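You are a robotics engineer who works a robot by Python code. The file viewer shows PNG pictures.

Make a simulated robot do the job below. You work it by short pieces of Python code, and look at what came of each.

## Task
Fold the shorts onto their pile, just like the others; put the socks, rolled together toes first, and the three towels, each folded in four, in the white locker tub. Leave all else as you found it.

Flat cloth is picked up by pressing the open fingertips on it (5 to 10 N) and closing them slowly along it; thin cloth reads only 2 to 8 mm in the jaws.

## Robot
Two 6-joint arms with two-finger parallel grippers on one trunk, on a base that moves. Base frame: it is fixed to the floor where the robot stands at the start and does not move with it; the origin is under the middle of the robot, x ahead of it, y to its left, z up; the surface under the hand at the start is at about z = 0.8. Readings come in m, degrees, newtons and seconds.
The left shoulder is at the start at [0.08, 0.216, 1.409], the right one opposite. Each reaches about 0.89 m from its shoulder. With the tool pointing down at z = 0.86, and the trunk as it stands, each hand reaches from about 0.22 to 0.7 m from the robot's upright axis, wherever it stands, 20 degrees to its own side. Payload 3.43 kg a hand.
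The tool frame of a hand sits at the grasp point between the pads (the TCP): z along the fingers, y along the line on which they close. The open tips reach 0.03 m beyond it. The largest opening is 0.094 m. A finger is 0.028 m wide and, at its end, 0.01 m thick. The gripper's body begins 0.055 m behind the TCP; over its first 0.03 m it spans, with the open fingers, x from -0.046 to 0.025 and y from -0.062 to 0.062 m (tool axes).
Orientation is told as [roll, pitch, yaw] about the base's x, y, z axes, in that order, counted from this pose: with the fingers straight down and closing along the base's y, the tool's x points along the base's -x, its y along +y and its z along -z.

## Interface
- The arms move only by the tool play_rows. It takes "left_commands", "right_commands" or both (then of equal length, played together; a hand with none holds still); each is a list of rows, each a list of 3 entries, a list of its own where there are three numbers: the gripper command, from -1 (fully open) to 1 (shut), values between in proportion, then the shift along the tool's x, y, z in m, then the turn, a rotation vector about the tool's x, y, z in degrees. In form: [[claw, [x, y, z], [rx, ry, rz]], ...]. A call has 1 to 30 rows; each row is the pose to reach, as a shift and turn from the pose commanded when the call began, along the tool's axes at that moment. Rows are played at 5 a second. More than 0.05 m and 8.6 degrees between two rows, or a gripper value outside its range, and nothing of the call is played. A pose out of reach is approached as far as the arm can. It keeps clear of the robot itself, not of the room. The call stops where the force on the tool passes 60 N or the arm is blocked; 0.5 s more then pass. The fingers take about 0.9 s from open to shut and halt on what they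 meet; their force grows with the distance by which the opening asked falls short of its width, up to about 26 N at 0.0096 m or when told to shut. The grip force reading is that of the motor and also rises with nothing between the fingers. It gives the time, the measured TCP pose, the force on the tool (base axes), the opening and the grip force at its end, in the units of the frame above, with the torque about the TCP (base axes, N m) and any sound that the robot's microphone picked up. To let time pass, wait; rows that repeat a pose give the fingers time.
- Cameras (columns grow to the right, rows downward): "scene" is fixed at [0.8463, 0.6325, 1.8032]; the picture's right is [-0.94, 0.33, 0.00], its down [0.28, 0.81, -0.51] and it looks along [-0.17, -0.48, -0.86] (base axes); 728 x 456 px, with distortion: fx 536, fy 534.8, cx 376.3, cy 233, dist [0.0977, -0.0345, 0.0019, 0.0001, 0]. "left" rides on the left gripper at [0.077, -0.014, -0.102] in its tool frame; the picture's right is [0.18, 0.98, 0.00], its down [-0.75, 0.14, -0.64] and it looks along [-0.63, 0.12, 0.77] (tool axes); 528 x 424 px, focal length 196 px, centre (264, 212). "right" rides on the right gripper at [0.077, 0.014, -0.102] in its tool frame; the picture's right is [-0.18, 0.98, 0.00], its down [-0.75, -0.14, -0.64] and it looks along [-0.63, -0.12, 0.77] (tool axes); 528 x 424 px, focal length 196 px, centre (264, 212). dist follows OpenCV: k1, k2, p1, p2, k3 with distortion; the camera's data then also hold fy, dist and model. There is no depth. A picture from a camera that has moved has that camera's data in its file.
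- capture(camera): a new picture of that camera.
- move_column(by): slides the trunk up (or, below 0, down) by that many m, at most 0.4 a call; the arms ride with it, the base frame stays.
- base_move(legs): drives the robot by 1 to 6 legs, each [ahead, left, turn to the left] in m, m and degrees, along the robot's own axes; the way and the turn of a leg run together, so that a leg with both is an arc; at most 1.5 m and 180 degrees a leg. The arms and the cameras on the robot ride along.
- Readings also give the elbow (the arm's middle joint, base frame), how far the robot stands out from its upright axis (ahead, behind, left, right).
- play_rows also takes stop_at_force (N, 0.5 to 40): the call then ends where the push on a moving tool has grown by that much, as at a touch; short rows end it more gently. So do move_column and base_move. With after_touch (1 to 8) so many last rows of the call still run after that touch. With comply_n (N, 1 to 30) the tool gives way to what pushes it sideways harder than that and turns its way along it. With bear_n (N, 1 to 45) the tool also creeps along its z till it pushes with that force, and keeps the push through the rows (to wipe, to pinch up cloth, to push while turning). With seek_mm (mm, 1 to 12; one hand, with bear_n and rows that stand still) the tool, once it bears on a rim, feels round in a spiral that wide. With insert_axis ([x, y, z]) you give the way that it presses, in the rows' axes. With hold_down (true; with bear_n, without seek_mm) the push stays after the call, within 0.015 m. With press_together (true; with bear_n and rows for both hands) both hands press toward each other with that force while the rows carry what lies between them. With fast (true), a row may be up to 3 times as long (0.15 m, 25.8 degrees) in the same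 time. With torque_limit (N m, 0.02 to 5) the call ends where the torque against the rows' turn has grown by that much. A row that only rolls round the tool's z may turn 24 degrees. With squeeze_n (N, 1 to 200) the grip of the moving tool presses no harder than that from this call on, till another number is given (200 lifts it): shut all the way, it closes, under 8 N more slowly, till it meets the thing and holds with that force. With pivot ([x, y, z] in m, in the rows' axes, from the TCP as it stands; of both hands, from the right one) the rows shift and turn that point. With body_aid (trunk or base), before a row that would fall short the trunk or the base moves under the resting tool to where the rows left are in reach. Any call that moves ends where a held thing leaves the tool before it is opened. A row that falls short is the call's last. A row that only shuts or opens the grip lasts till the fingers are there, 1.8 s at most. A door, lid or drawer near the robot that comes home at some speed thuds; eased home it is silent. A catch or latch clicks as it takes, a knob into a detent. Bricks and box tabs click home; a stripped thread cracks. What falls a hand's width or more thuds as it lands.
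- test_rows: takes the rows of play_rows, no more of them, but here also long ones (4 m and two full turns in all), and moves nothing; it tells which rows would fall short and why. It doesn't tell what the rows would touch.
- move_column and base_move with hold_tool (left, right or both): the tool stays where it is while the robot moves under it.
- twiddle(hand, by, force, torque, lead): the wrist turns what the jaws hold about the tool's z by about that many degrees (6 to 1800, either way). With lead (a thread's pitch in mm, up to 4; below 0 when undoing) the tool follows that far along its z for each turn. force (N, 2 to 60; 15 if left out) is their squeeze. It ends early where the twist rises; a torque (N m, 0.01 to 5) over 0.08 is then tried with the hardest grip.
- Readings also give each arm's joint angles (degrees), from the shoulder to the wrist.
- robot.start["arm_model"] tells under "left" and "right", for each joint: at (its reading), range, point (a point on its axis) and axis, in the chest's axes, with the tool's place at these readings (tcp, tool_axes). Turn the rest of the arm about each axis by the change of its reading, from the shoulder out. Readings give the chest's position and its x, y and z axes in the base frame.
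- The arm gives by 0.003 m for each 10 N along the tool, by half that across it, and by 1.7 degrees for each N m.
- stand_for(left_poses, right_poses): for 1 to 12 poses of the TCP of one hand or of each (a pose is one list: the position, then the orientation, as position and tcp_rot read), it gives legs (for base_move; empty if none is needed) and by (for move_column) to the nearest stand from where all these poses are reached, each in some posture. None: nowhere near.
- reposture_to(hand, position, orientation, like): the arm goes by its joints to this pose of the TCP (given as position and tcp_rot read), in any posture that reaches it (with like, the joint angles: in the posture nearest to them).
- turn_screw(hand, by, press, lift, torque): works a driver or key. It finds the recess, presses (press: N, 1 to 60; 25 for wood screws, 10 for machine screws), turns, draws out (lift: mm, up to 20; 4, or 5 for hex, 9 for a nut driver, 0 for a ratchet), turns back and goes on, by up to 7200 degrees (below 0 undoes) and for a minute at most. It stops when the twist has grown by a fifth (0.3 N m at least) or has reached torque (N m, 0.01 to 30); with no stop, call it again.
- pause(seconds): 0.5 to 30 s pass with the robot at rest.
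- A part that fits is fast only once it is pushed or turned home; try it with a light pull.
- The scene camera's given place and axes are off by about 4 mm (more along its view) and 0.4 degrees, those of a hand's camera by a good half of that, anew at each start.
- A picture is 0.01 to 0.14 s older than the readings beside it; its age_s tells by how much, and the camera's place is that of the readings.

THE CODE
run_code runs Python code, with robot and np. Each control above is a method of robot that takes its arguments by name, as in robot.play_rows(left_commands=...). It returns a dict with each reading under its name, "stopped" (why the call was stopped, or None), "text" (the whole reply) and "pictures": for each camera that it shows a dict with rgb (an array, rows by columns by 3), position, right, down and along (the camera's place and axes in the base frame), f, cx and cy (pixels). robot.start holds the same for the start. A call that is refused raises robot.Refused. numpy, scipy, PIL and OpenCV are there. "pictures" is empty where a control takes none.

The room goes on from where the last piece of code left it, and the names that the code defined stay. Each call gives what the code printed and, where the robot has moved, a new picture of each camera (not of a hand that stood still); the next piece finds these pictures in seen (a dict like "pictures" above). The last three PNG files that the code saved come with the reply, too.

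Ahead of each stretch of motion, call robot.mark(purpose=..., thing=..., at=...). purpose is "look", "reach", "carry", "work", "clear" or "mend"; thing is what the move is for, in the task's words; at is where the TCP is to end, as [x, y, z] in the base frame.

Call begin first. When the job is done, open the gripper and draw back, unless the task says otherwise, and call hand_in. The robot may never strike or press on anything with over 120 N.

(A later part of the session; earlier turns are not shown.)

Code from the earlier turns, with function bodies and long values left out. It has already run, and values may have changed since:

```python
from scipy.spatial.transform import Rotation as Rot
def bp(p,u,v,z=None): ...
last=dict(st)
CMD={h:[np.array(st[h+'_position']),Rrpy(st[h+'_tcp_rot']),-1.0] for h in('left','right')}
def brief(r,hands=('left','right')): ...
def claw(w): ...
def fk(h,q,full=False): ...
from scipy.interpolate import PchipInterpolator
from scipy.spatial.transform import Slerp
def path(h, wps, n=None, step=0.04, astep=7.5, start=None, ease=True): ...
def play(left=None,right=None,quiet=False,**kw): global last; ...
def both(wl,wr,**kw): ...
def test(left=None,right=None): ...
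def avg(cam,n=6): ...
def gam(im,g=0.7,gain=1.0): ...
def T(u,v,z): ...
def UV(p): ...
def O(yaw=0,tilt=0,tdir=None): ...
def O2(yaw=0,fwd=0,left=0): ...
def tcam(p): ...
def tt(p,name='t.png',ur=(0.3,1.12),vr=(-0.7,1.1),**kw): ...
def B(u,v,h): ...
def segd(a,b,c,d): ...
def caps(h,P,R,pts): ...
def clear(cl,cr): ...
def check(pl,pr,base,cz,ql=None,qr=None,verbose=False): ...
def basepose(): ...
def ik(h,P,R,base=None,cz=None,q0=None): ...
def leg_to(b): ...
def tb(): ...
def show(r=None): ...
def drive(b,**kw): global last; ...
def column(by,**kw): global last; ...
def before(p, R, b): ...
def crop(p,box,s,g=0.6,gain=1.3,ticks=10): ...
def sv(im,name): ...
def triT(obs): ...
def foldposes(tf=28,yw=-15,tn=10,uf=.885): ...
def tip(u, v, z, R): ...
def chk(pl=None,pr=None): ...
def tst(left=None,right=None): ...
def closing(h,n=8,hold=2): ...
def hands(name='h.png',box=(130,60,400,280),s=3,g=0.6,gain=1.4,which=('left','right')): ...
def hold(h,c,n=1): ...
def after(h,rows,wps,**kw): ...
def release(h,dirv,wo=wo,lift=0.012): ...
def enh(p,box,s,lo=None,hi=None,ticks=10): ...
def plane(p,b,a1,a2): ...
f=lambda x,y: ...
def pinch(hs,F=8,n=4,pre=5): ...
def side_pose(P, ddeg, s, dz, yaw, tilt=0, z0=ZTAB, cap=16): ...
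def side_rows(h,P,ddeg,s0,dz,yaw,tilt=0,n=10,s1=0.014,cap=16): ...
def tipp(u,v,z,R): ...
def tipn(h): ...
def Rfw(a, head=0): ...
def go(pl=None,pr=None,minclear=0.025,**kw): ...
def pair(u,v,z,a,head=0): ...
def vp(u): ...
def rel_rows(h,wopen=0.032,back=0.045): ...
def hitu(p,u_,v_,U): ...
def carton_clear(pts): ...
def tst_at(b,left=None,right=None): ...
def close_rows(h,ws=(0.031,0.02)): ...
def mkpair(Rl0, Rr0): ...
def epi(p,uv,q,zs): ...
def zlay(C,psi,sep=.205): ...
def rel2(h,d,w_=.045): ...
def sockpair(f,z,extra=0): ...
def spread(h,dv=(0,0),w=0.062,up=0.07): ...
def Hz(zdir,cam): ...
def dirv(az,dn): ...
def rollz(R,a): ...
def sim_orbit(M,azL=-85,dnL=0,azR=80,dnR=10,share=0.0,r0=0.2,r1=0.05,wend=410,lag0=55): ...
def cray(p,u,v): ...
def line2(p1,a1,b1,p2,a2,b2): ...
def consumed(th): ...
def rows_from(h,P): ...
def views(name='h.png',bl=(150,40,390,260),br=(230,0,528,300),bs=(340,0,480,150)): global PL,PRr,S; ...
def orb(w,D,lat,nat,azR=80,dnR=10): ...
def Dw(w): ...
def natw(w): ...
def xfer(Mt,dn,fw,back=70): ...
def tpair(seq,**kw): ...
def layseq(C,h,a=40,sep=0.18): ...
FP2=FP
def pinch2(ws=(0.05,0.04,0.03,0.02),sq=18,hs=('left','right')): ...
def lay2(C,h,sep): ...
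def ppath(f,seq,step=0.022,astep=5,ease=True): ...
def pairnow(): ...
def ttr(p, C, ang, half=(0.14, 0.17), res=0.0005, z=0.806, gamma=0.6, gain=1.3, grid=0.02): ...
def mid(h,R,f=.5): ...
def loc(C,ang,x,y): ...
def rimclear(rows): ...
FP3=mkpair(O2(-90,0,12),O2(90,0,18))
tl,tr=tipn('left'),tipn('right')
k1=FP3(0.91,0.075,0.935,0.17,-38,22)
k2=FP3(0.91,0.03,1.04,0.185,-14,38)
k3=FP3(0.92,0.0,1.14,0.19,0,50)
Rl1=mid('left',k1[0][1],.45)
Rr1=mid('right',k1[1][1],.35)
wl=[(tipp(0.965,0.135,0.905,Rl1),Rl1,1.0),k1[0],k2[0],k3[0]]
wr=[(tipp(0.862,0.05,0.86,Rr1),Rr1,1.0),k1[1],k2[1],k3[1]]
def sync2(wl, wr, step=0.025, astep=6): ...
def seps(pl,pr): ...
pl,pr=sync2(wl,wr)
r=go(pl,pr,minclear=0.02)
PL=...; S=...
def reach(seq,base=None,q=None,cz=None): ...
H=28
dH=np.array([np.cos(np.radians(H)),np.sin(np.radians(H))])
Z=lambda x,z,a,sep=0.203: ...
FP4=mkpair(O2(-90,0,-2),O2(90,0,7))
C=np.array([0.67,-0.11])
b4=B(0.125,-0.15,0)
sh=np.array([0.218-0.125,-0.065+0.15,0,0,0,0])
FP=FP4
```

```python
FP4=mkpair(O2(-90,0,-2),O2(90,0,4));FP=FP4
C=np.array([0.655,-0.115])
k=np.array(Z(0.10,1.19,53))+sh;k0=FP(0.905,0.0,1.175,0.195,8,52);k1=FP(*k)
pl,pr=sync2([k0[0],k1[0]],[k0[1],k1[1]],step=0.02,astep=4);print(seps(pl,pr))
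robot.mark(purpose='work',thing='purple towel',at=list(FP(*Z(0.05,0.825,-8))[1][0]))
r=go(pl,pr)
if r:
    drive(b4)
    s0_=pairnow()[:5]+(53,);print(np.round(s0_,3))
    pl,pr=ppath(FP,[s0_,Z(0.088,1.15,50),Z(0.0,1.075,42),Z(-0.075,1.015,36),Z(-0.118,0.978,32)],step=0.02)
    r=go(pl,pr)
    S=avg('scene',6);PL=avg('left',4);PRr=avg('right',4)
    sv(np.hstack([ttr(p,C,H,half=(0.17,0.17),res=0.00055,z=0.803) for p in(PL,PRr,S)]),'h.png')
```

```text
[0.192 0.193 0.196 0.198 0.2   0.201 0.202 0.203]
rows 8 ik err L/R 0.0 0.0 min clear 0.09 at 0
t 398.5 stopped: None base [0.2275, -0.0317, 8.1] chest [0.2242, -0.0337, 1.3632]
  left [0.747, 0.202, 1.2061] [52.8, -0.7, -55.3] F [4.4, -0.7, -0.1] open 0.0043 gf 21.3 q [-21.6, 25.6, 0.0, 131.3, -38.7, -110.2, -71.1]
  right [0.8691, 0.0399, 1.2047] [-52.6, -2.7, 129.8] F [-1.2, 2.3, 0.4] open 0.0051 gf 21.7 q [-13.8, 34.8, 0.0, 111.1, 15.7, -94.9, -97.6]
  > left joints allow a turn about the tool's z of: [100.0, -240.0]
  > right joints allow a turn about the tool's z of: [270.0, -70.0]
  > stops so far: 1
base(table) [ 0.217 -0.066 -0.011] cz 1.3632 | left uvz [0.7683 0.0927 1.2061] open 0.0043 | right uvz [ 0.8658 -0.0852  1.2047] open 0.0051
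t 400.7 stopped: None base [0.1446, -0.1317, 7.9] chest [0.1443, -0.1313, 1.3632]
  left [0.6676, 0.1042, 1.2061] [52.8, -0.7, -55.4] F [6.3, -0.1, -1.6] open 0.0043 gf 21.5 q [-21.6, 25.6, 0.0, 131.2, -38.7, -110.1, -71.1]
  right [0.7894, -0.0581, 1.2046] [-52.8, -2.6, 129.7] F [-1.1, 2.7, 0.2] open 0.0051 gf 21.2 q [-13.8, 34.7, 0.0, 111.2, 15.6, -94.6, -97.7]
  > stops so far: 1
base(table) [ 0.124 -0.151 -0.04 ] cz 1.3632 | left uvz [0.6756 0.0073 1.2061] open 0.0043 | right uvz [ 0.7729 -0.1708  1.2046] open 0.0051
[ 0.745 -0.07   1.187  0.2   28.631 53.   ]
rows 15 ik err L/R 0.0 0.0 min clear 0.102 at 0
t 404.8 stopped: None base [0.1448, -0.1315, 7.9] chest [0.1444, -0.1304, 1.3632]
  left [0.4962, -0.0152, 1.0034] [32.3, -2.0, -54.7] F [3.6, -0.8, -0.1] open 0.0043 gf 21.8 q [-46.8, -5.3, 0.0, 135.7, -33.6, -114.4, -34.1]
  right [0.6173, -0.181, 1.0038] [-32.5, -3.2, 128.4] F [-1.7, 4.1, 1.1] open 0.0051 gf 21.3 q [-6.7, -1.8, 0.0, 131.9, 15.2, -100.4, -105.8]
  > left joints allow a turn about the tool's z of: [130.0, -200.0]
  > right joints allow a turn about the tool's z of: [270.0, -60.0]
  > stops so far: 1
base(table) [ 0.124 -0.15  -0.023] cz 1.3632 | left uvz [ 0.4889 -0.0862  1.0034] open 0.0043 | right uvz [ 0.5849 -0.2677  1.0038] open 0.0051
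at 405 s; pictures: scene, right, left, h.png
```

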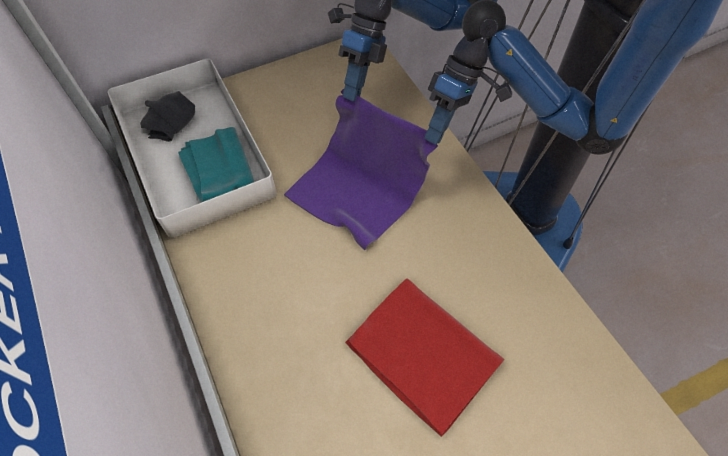

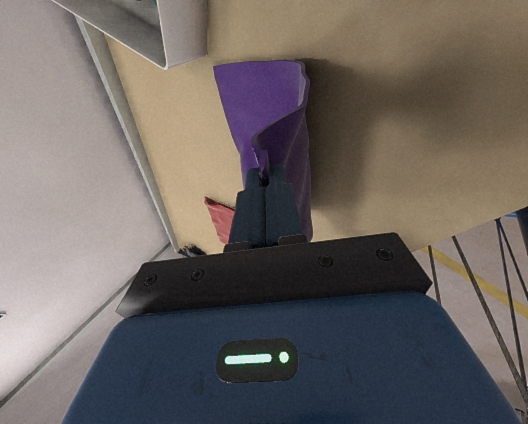

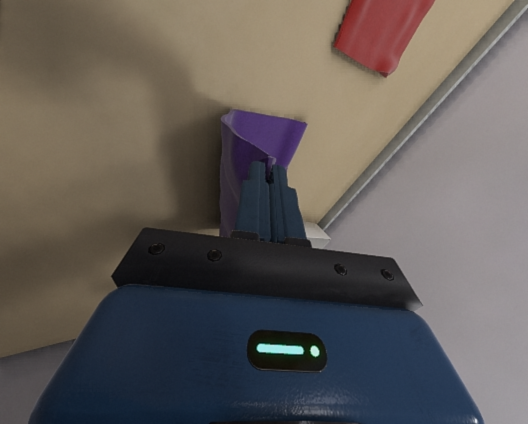

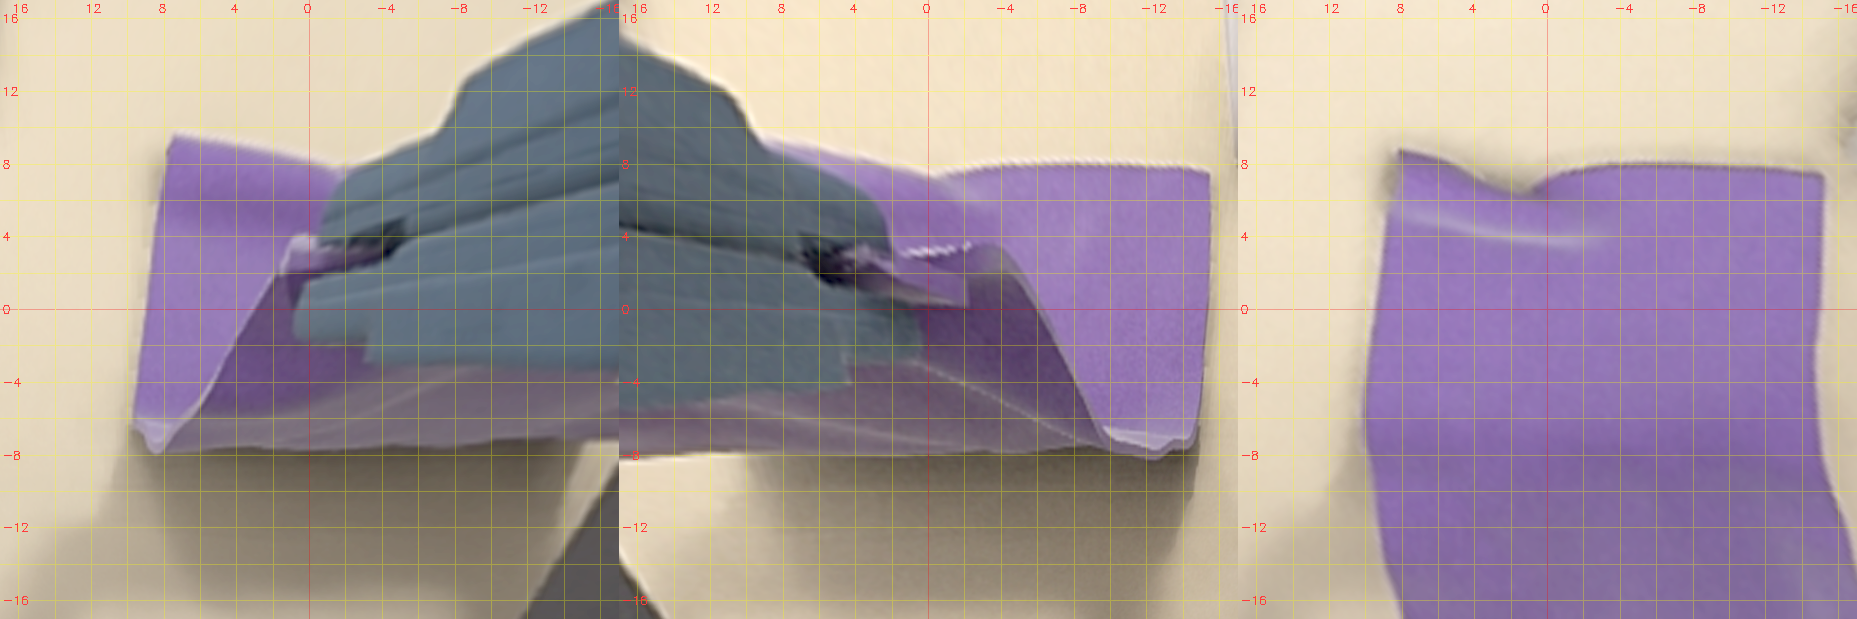

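```python
Z2=lambda x,y,z,h,a:(*loc(C,H,x,y),z,0.203,H+h,a)
s0_=pairnow()[:5]+(32,)
sq=[s0_,Z2(-0.075,-0.012,0.955,-2,21),Z2(-0.012,-0.024,0.905,-4.5,7),Z2(0.024,-0.029,0.852,-6,-3),Z2(0.034,-0.030,0.82,-6.3,-8)]
pl,pr=ppath(FP,sq,step=0.016,astep=4)
r=go(pl,pr)
if r:
    S=avg('scene',6);PL=avg('left',4);PRr=avg('right',4)
    sv(np.hstack([ttr(p,C,H,half=(0.14,0.19),res=0.0006,z=0.805) for p in(PL,PRr,S)]),'h.png')
    sv(np.hstack([crop(PL,(120,60,400,240),3.3,.6,1.4,0),crop(PRr,(120,60,400,240),3.3,.6,1.4,0)]),'s.png')
```

```text
rows 16 ik err L/R 0.0 0.0 min clear 0.103 at 0
t 409.1 stopped: None base [0.1448, -0.1315, 7.9] chest [0.1448, -0.13, 1.3632]
  left [0.6623, 0.0678, 0.8503] [-8.0, -2.2, -59.6] F [0.9, -2.4, 0.8] open 0.0043 gf 21.1 q [-8.9, 22.0, 0.0, 76.8, 6.1, -104.5, -57.8]
  right [0.7651, -0.1101, 0.8497] [7.9, -4.0, 119.5] F [-1.4, 2.2, 1.9] open 0.0049 gf 21.6 q [-14.2, 43.1, 0.0, 40.6, 3.0, -92.1, -97.5]
  > left joints allow a turn about the tool's z of: [110.0, -230.0]
  > right joints allow a turn about the tool's z of: [270.0, -70.0]
  > stops so far: 1
base(table) [ 0.125 -0.149 -0.023] cz 1.3632 | left uvz [ 0.6652 -0.0279  0.8503] open 0.0043 | right uvz [ 0.7414 -0.2187  0.8497] open 0.0049
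at 409 s; pictures: scene, right, left, h.png, s.png
```

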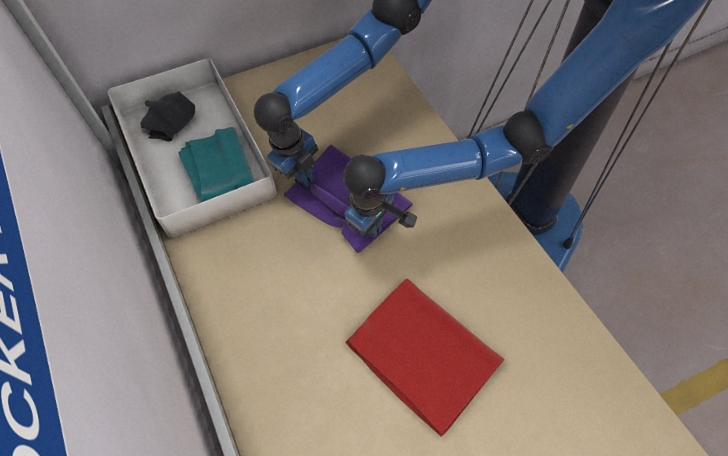

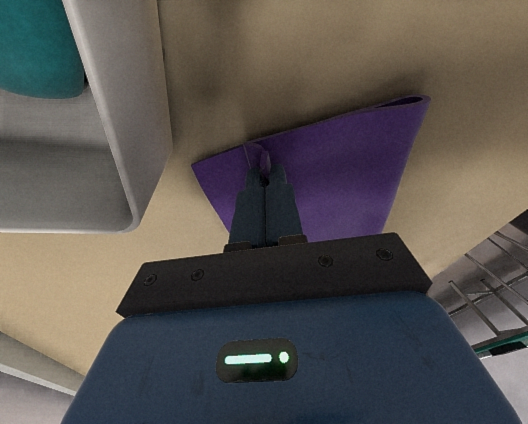

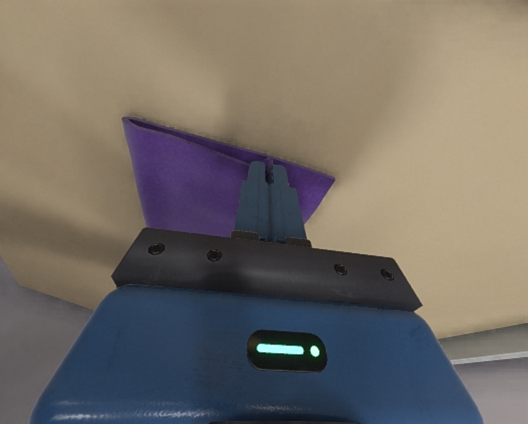

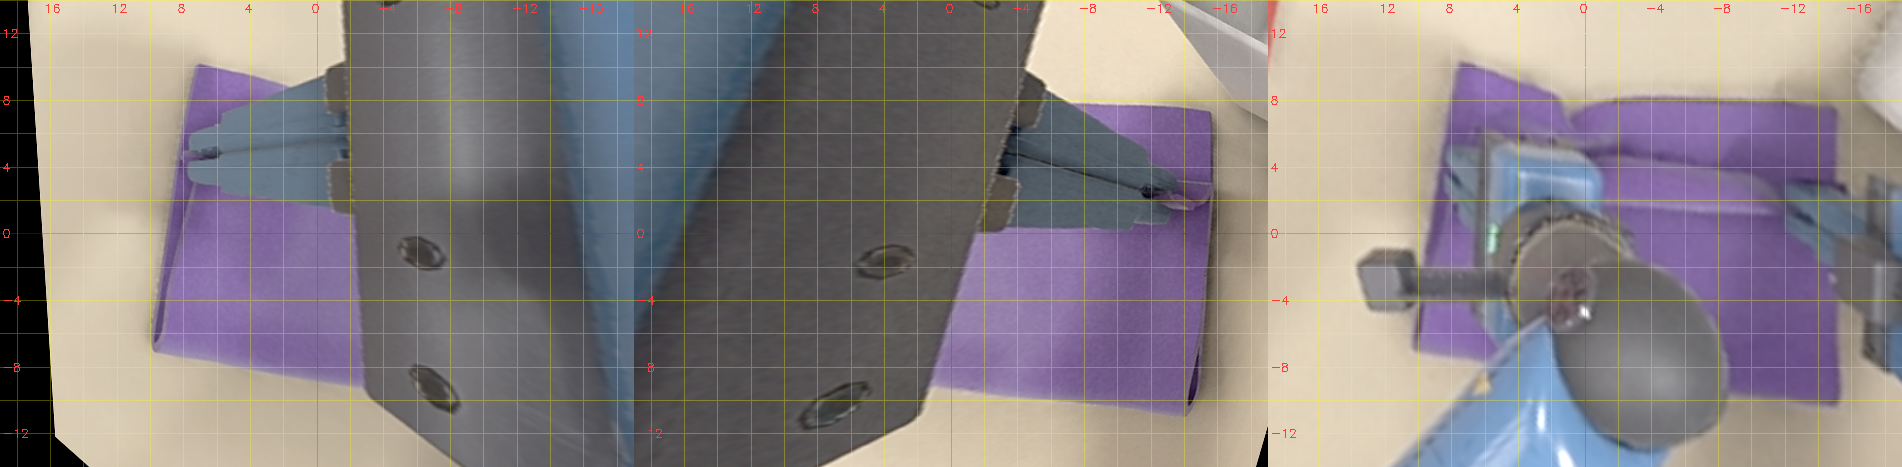

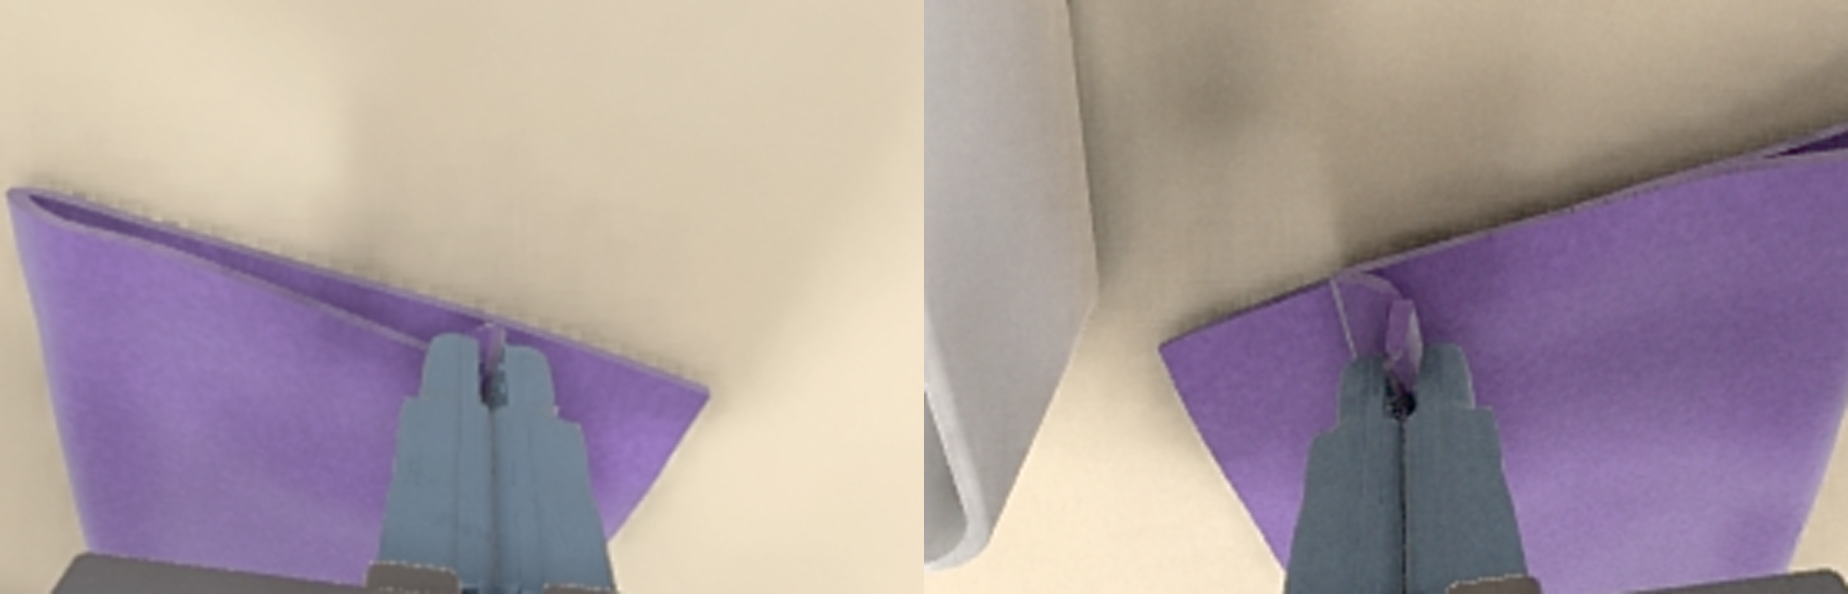

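```python
rs=[(0.037,0.818,-8,.016),(0.043,0.816,-6,.028),(0.051,0.814,-3,.034),(0.060,0.814,0,.034),(0.069,0.816,3,.034),(0.075,0.826,5,.034),(0.073,0.85,7,.04),(0.062,0.88,9,.045),(0.05,0.905,10,.05)]
pl=[];pr=[]
for x,z,a,w in rs:
    A_,B_=FP(*Z2(x,-0.030-(x-0.034)*0.11,z,-6.3,a));pl.append((A_[0],A_[1],claw(w)));pr.append((B_[0],B_[1],claw(w)))
robot.mark(purpose='clear',thing='purple towel',at=list(pr[-1][0]))
r=go(pl,pr)
if r:
    S=avg('scene',6);PL=avg('left',4);PRr=avg('right',4)
    sv(np.hstack([ttr(p,C,H,half=(0.14,0.19),res=0.0006,z=0.805) for p in(PL,PRr,S)]),'h.png')
    sv(np.hstack([crop(PL,(100,40,380,220),3.3,.6,1.4,0),crop(PRr,(160,40,440,220),3.3,.6,1.4,0)]),'s.png')
```

```text
rows 9 ik err L/R 0.0 0.0 min clear 0.103 at 0
t 412.0 stopped: None base [0.1448, -0.1315, 7.9] chest [0.1451, -0.1302, 1.3632]
  left [0.6682, 0.0698, 0.9346] [9.8, -2.0, -60.2] F [1.2, 2.1, 0.9] open 0.0496 gf 0.1 q [-12.9, 17.1, 0.0, 99.5, -4.1, -107.3, -56.9]
  right [0.771, -0.1085, 0.9348] [-9.9, -3.9, 120.7] F [-0.9, 0.0, 0.3] open 0.0498 gf 0.0 q [-13.3, 30.7, 0.0, 77.9, 5.4, -99.4, -97.5]
  > left joints allow a turn about the tool's z of: [110.0, -230.0]
  > right joints allow a turn about the tool's z of: [270.0, -70.0]
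  > stops so far: 1
base(table) [ 0.125 -0.15  -0.023] cz 1.3632 | left uvz [ 0.6713 -0.0268  0.9346] open 0.0496 | right uvz [ 0.7475 -0.218   0.9348] open 0.0498
at 412 s; pictures: scene, right, left, h.png, s.png
```

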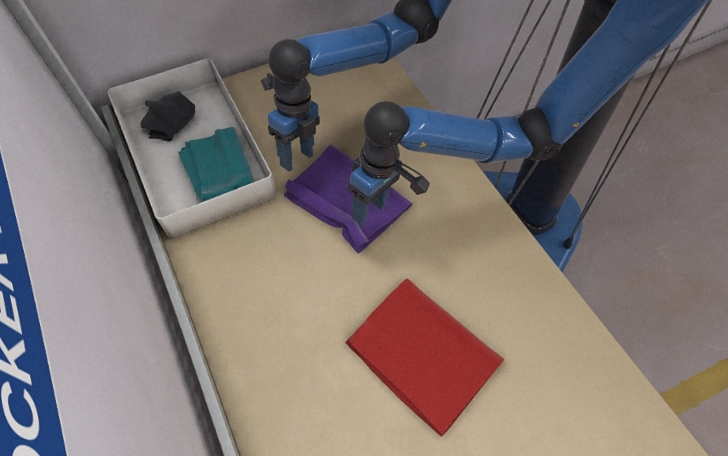

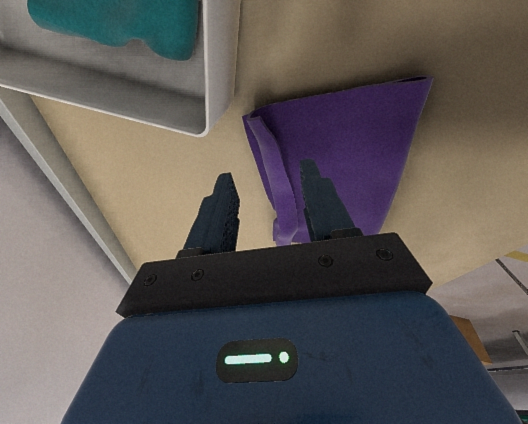

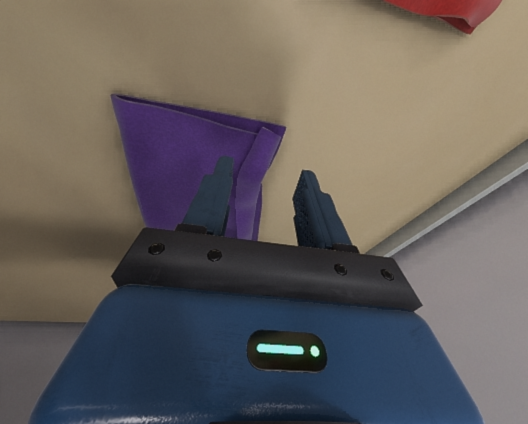

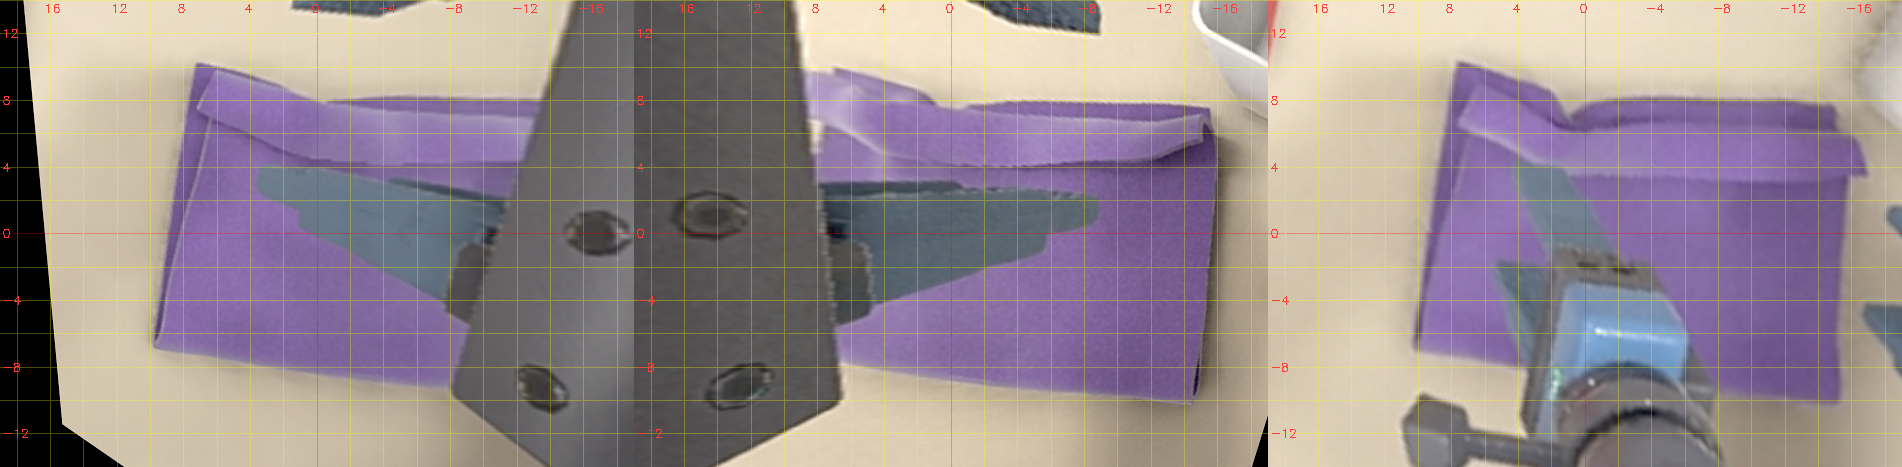

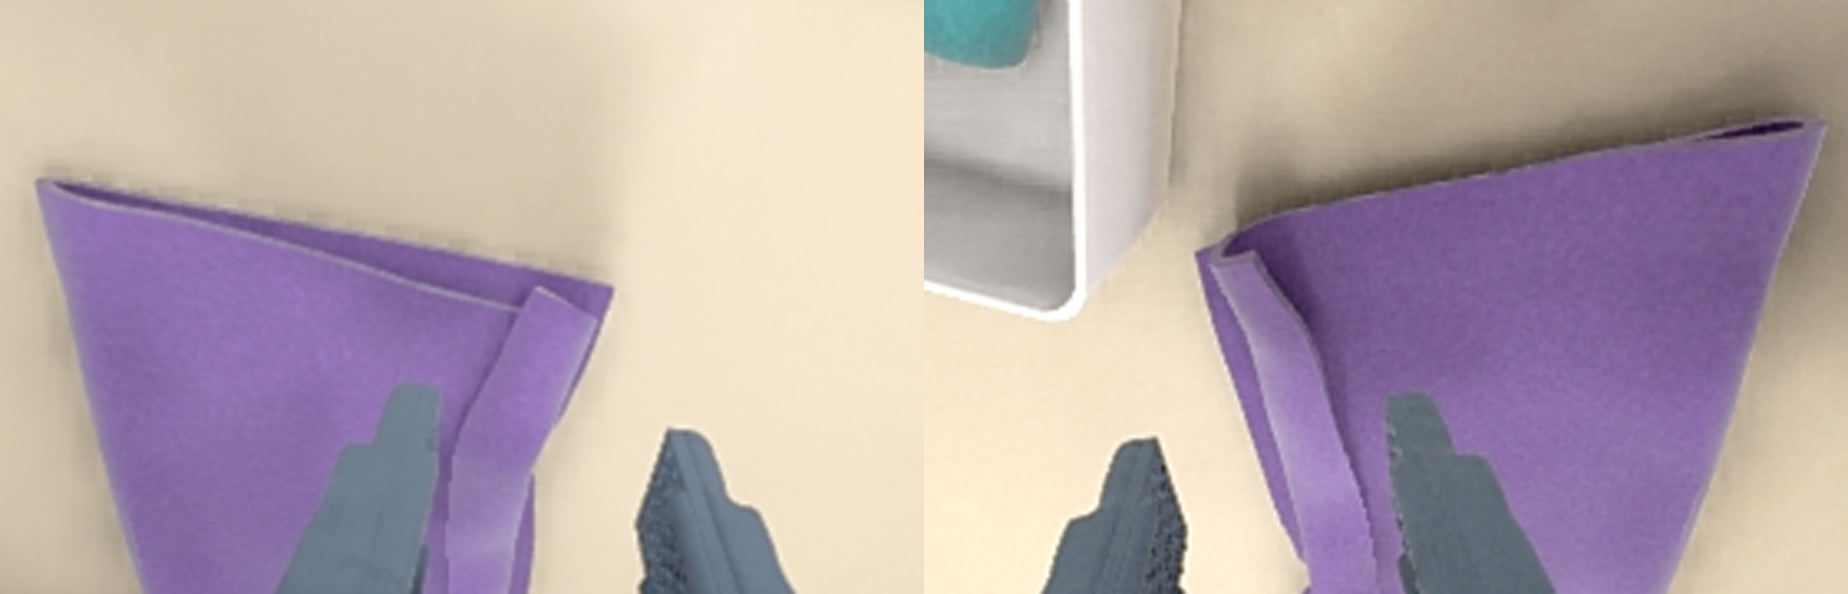

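```python
Rl_=O(-90+H-6,0);Rr_=O(90+H-6,0);hh=H-6
def sweep(x0,y0,R0,w0=0.008,w1=0.09,zc=0.8062,phi=1.4,n=9):
    R=Rfw(phi,hh)@R0;P0=loc(C,H,x0,y0);d=np.array([np.cos(np.radians(hh)),np.sin(np.radians(hh))])
    f=lambda w,dz=0:(tipp(*(P0+d*(w-w0)/2),zc+dz+(w/2+.005)*np.sin(np.radians(phi)),R),R,claw(w))
    return f
fl=sweep(0.030,0.043,Rl_);fr=sweep(0.015,-0.115,Rr_)
pl,pr=sync2([fl(0.008,0.03),fl(0.008)],[fr(0.008,0.03),fr(0.008)],step=0.018)
for w in np.linspace(0.008,0.09,10)[1:]: pl.append(fl(w));pr.append(fr(w))
pl+=[pl[-1]]*2;pr+=[pr[-1]]*2
for dz,dx in((.006,0),(.025,0),(.055,-0.004),(.08,-0.01)):
    o=T(*(dH*dx),0);a=fl(0.09,dz);b=fr(0.09,dz);pl.append((a[0]+o,a[1],a[2]));pr.append((b[0]+o,b[1],b[2]))
robot.mark(purpose='mend',thing='purple towel',at=list(fr(0.09)[0]))
r=go(pl,pr)
if r:
    S=avg('scene',6);PL=avg('left',4);PRr=avg('right',4)
    sv(np.hstack([ttr(p,C,H,half=(0.14,0.19),res=0.0006,z=0.805) for p in(PL,PRr,S)]),'h.png')
    sv(np.hstack([crop(PL,(100,40,380,220),3.3,.6,1.4,0),crop(PRr,(160,40,440,220),3.3,.6,1.4,0)]),'s.png')
```

```text
rows 22 ik err L/R 0.0 0.0 min clear 0.049 at 4
t 417.0 stopped: None base [0.1448, -0.1315, 7.9] chest [0.1452, -0.13, 1.3632]
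  left [0.6897, 0.0469, 0.9173] [1.4, 0.1, -59.6] F [2.0, 0.2, -0.1] open 0.0896 gf 0.0 q [-14.1, 24.5, 0.0, 85.6, -0.9, -108.9, -54.0]
  right [0.771, -0.09, 0.9176] [-1.4, 0.1, 120.3] F [-1.9, 0.2, 0.3] open 0.0898 gf 0.1 q [-16.9, 36.7, 0.0, 65.0, 0.0, -100.2, -95.2]
  > left joints allow a turn about the tool's z of: [110.0, -220.0]
  > right joints allow a turn about the tool's z of: [260.0, -70.0]
  > stops so far: 1
base(table) [ 0.125 -0.149 -0.023] cz 1.3632 | left uvz [ 0.6893 -0.0526  0.9173] open 0.0896 | right uvz [ 0.7501 -0.1997  0.9176] open 0.0898
at 417 s; pictures: scene, right, left, h.png, s.png
```

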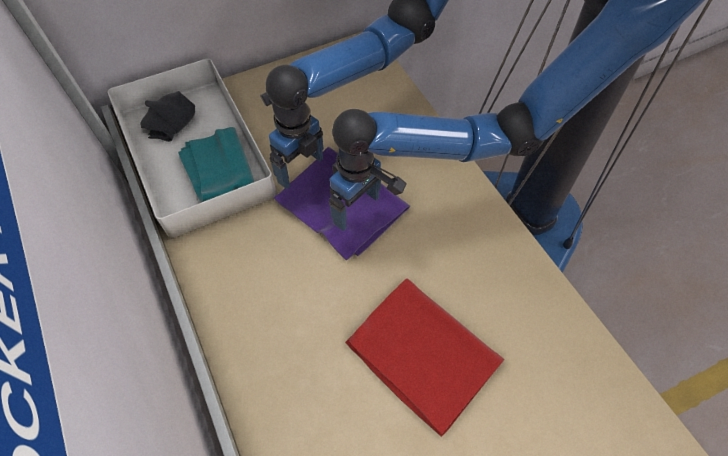

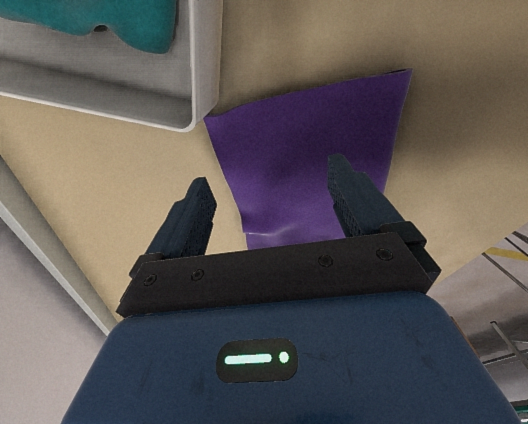

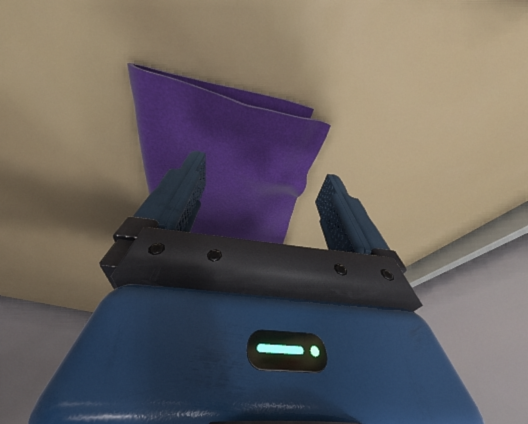

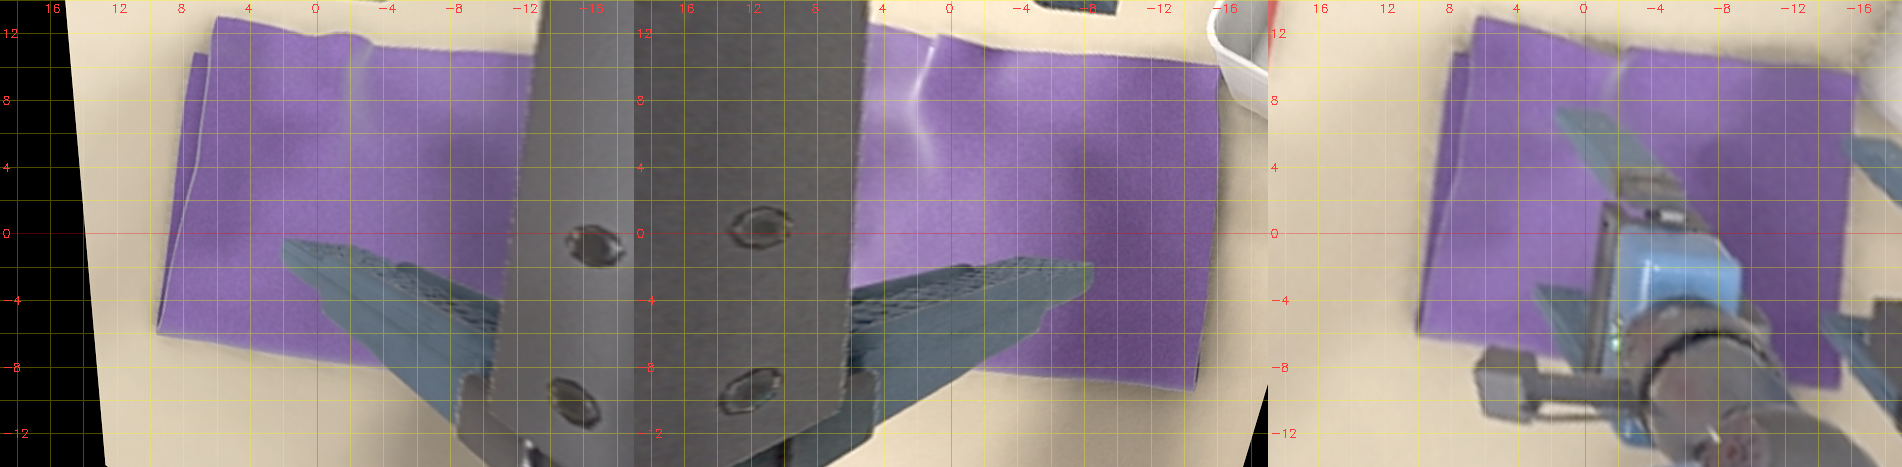

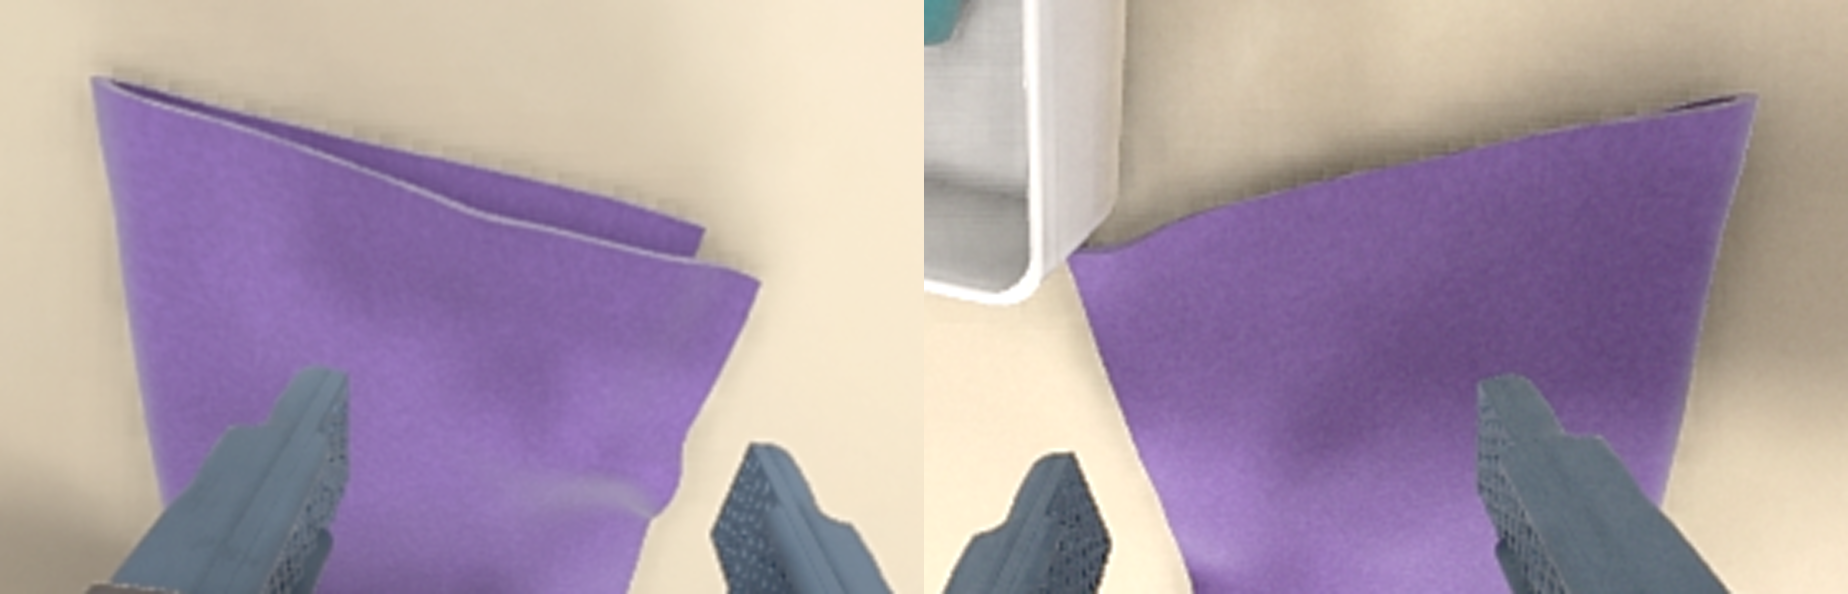

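```python
FP=FP2;W=claw(0.084)
A_=loc(C,H,0.073,-0.0415);B_=loc(C,H,-0.058,-0.030);Cm=(A_+B_)/2;h2=np.degrees(np.arctan2(*(A_-B_)[::-1]))-90;SEP=np.linalg.norm(A_-B_);print(Cm,h2,SEP)
a,b=FP(*Cm,0.85,SEP,h2,0)
pl,pr=sync2([(T(0.735,-0.075,0.905),mid('left',a[1]),W),(a[0],a[1],W)],[(T(0.675,-0.225,0.905),mid('right',b[1]),W),(b[0],b[1],W)],step=0.03,astep=7)
robot.mark(purpose='reach',thing='purple towel',at=list(FP(*Cm,0.81,SEP,h2,0)[1][0]))
r=go(pl,pr,minclear=0.02)
if r:
    S=avg('scene',4);PL=avg('left',4);PRr=avg('right',4)
    sv(np.hstack([ttr(p,Cm,h2+90,half=(0.13,0.16)) for p in(PL,PRr,S)]),'h.png')
    sv(np.hstack([crop(PL,(110,40,430,200),3,.6,1.4,0),crop(PRr,(110,40,430,200),3,.6,1.4,0)]),'s.png')
```

```text
[ 0.67840572 -0.14304434] -67.01692103654477 0.13150380222639943
rows 13 ik err L/R 0.0 0.0 min clear 0.033 at 12
t 420.7 stopped: None base [0.1448, -0.1315, 7.9] chest [0.1449, -0.1303, 1.3632]
  left [0.7526, -0.0071, 0.8791] [-0.2, -9.9, -148.9] F [-0.2, 0.9, 1.5] open 0.0836 gf 0.0 q [-16.3, 44.4, 0.0, 43.4, 6.1, -95.6, -140.6]
  right [0.6314, -0.0816, 0.8793] [0.1, -10.1, 31.0] F [-0.2, 0.9, 1.9] open 0.0836 gf 0.0 q [-25.6, 10.8, 0.0, 98.0, -0.4, -98.7, 2.7]
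  > left joints allow a turn about the tool's z of: [30.0, -310.0]
  > right joints allow a turn about the tool's z of: [170.0, -170.0]
  > stops so far: 1
base(table) [ 0.125 -0.15  -0.023] cz 1.3632 | left uvz [ 0.7438 -0.115   0.8791] open 0.0836 | right uvz [ 0.6132 -0.1714  0.8793] open 0.0836
at 421 s; pictures: scene, right, left, h.png, s.png
```

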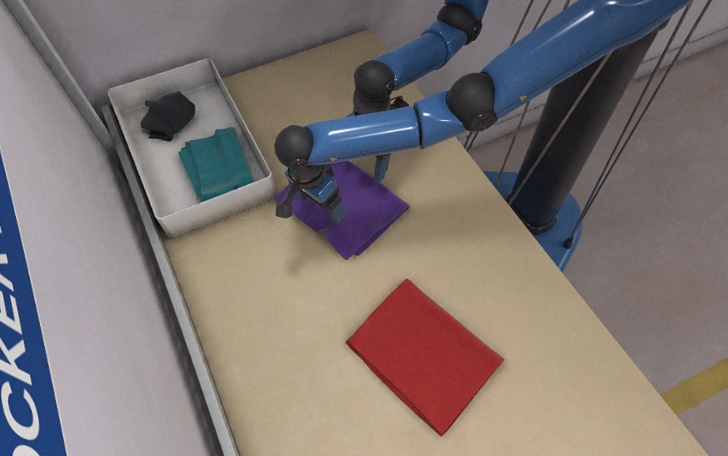

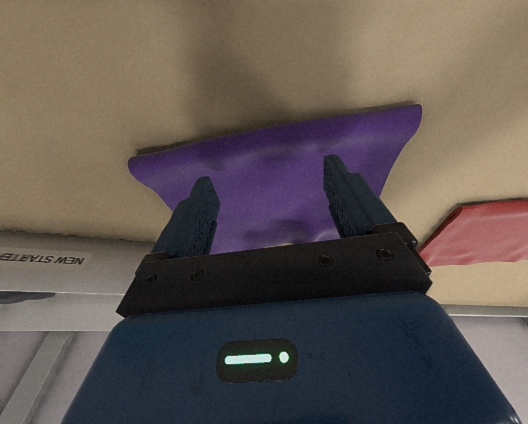

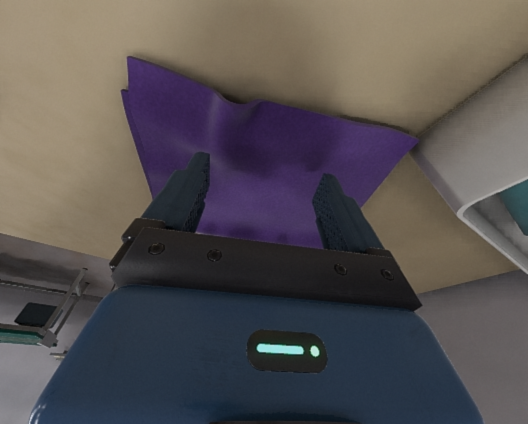

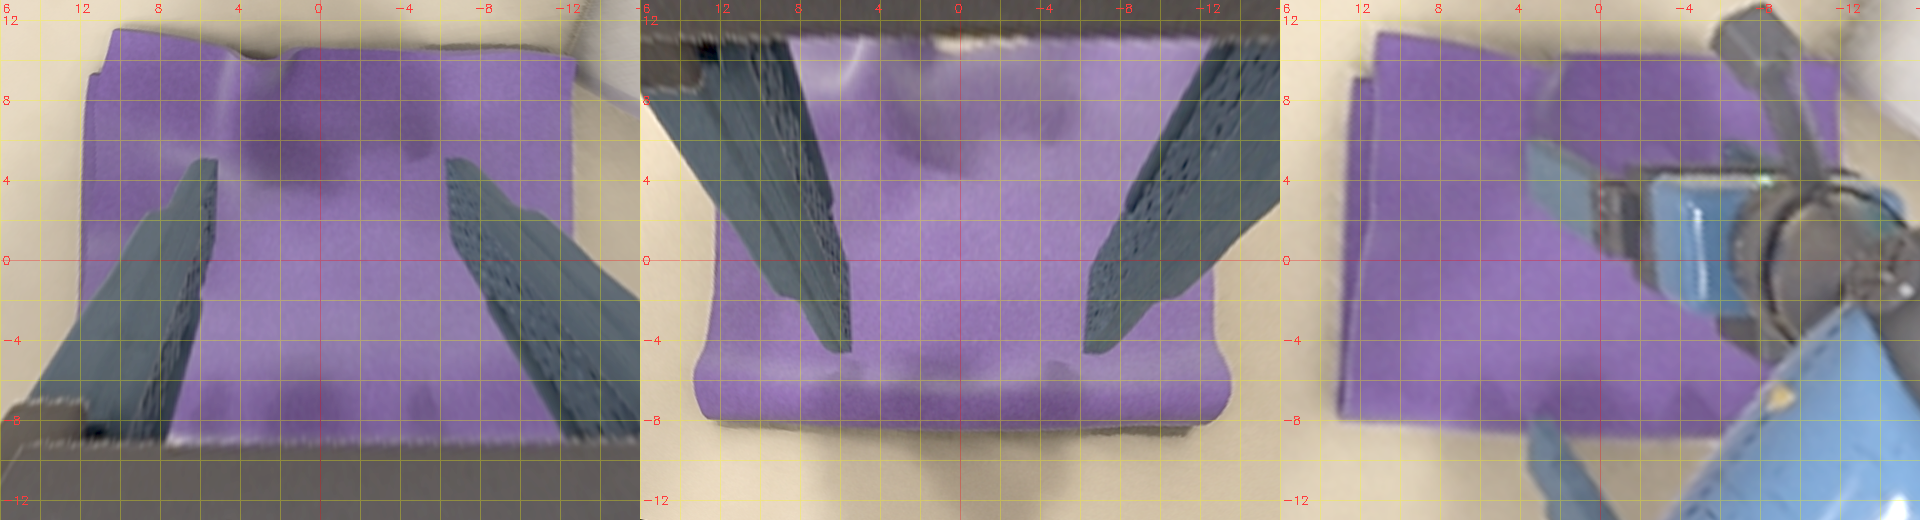

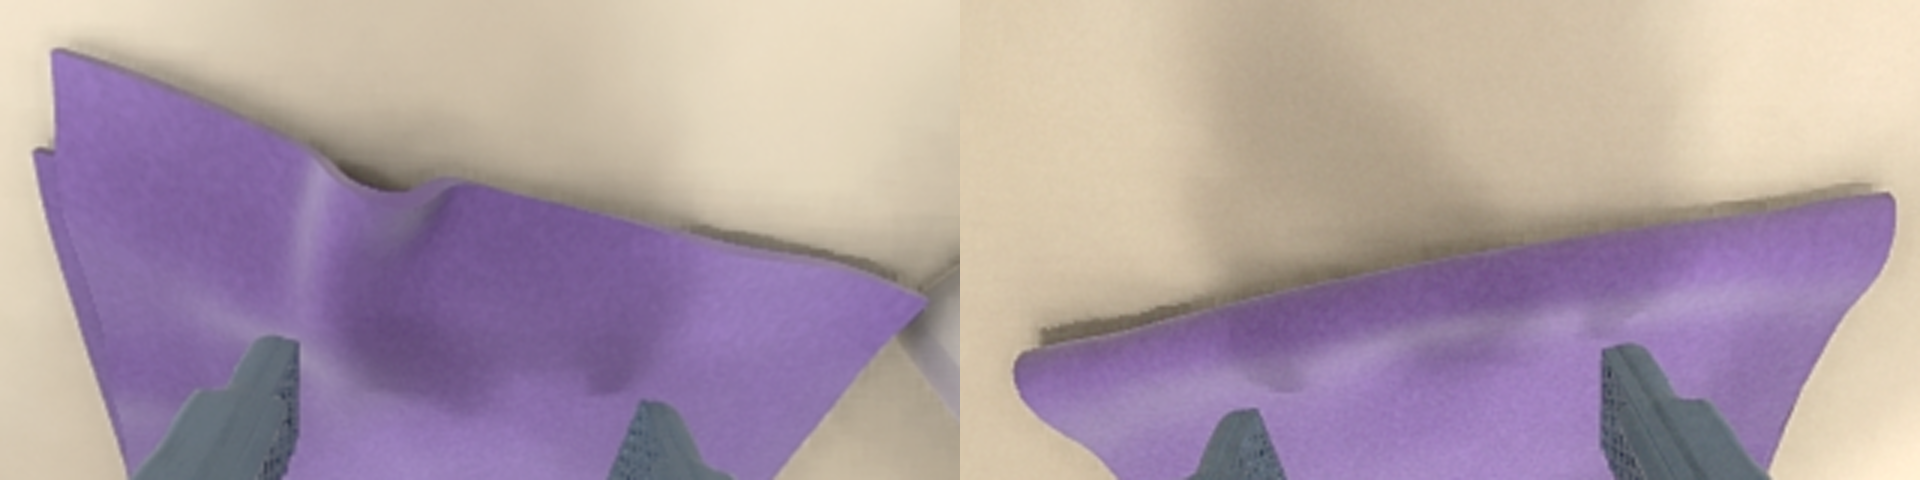

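```python
Rl_,Rr_=CMD['left'][1],CMD['right'][1];W=claw(0.078)
A_=loc(Cm,h2+90,0.0655,-0.005);B_=loc(Cm,h2+90,-0.0635,-0.003)
pl,pr=both([(tip(*A_,0.809,Rl_),Rl_,W)],[(tip(*B_,0.809,Rr_),Rr_,W)],step=0.014)
r=go(pl,pr,minclear=0.02)
if r:
    pinch2(ws=(0.067,0.056,0.045,0.035,0.026,0.018),sq=20)
    S=avg('scene',4);PL=avg('left',4);PRr=avg('right',4)
    sv(np.hstack([crop(PL,(130,70,400,230),3.5,.6,1.4,0),crop(PRr,(130,70,400,230),3.5,.6,1.4,0)]),'h.png')
```

```text
rows 3 ik err L/R 0.0 0.0 min clear 0.034 at 0
t 421.8 stopped: None base [0.1448, -0.1315, 7.9] chest [0.1446, -0.1302, 1.3632]
  left [0.7551, -0.0117, 0.8406] [-0.3, -10.0, -148.8] F [-0.2, -0.7, 2.9] open 0.0775 gf 0.0 q [-16.8, 50.2, 0.0, 25.0, 6.2, -83.1, -141.5]
  right [0.6341, -0.0832, 0.8414] [0.0, -10.0, 31.1] F [0.7, 0.6, 1.2] open 0.0777 gf 0.1 q [-25.2, 10.1, 0.0, 92.0, -0.4, -92.1, 2.3]
  > left joints allow a turn about the tool's z of: [30.0, -310.0]
  > right joints allow a turn about the tool's z of: [170.0, -170.0]
  > stops so far: 1
base(table) [ 0.124 -0.15  -0.023] cz 1.3632 | left uvz [ 0.7456 -0.1199  0.8406] open 0.0775 | right uvz [ 0.6156 -0.1733  0.8414] open 0.0777
contact [('left', array([ 0.7406, -0.1221,  0.8069]), [-0.6, -0.6, 5.2]), ('right', array([ 0.6211, -0.1712,  0.8065]), [0.2, -0.2, 5.1])]
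t 428.3 stopped: None base [0.1448, -0.1315, 7.9] chest [0.1435, -0.1304, 1.3632]
  left [0.7553, -0.0127, 0.838] [0.1, -9.8, -148.8] F [0.2, 0.7, 7.7] open 0.0172 gf 17.3 q [-16.8, 51.0, 0.0, 22.7, 6.4, -81.3, -141.7]
  right [0.6353, -0.0817, 0.8378] [-0.1, -10.3, 31.3] F [0.2, 2.4, 7.2] open 0.0122 gf 16.9 q [-25.3, 10.3, 0.0, 91.0, -0.5, -91.0, 2.2]
  > left joints allow a turn about the tool's z of: [30.0, -310.0]
  > right joints allow a turn about the tool's z of: [170.0, -170.0]
  > stops so far: 1
base(table) [ 0.123 -0.15  -0.023] cz 1.3632 | left uvz [ 0.7457 -0.1209  0.838 ] open 0.0172 | right uvz [ 0.617  -0.172   0.8378] open 0.0122
at 428 s; pictures: scene, right, left, h.png
```

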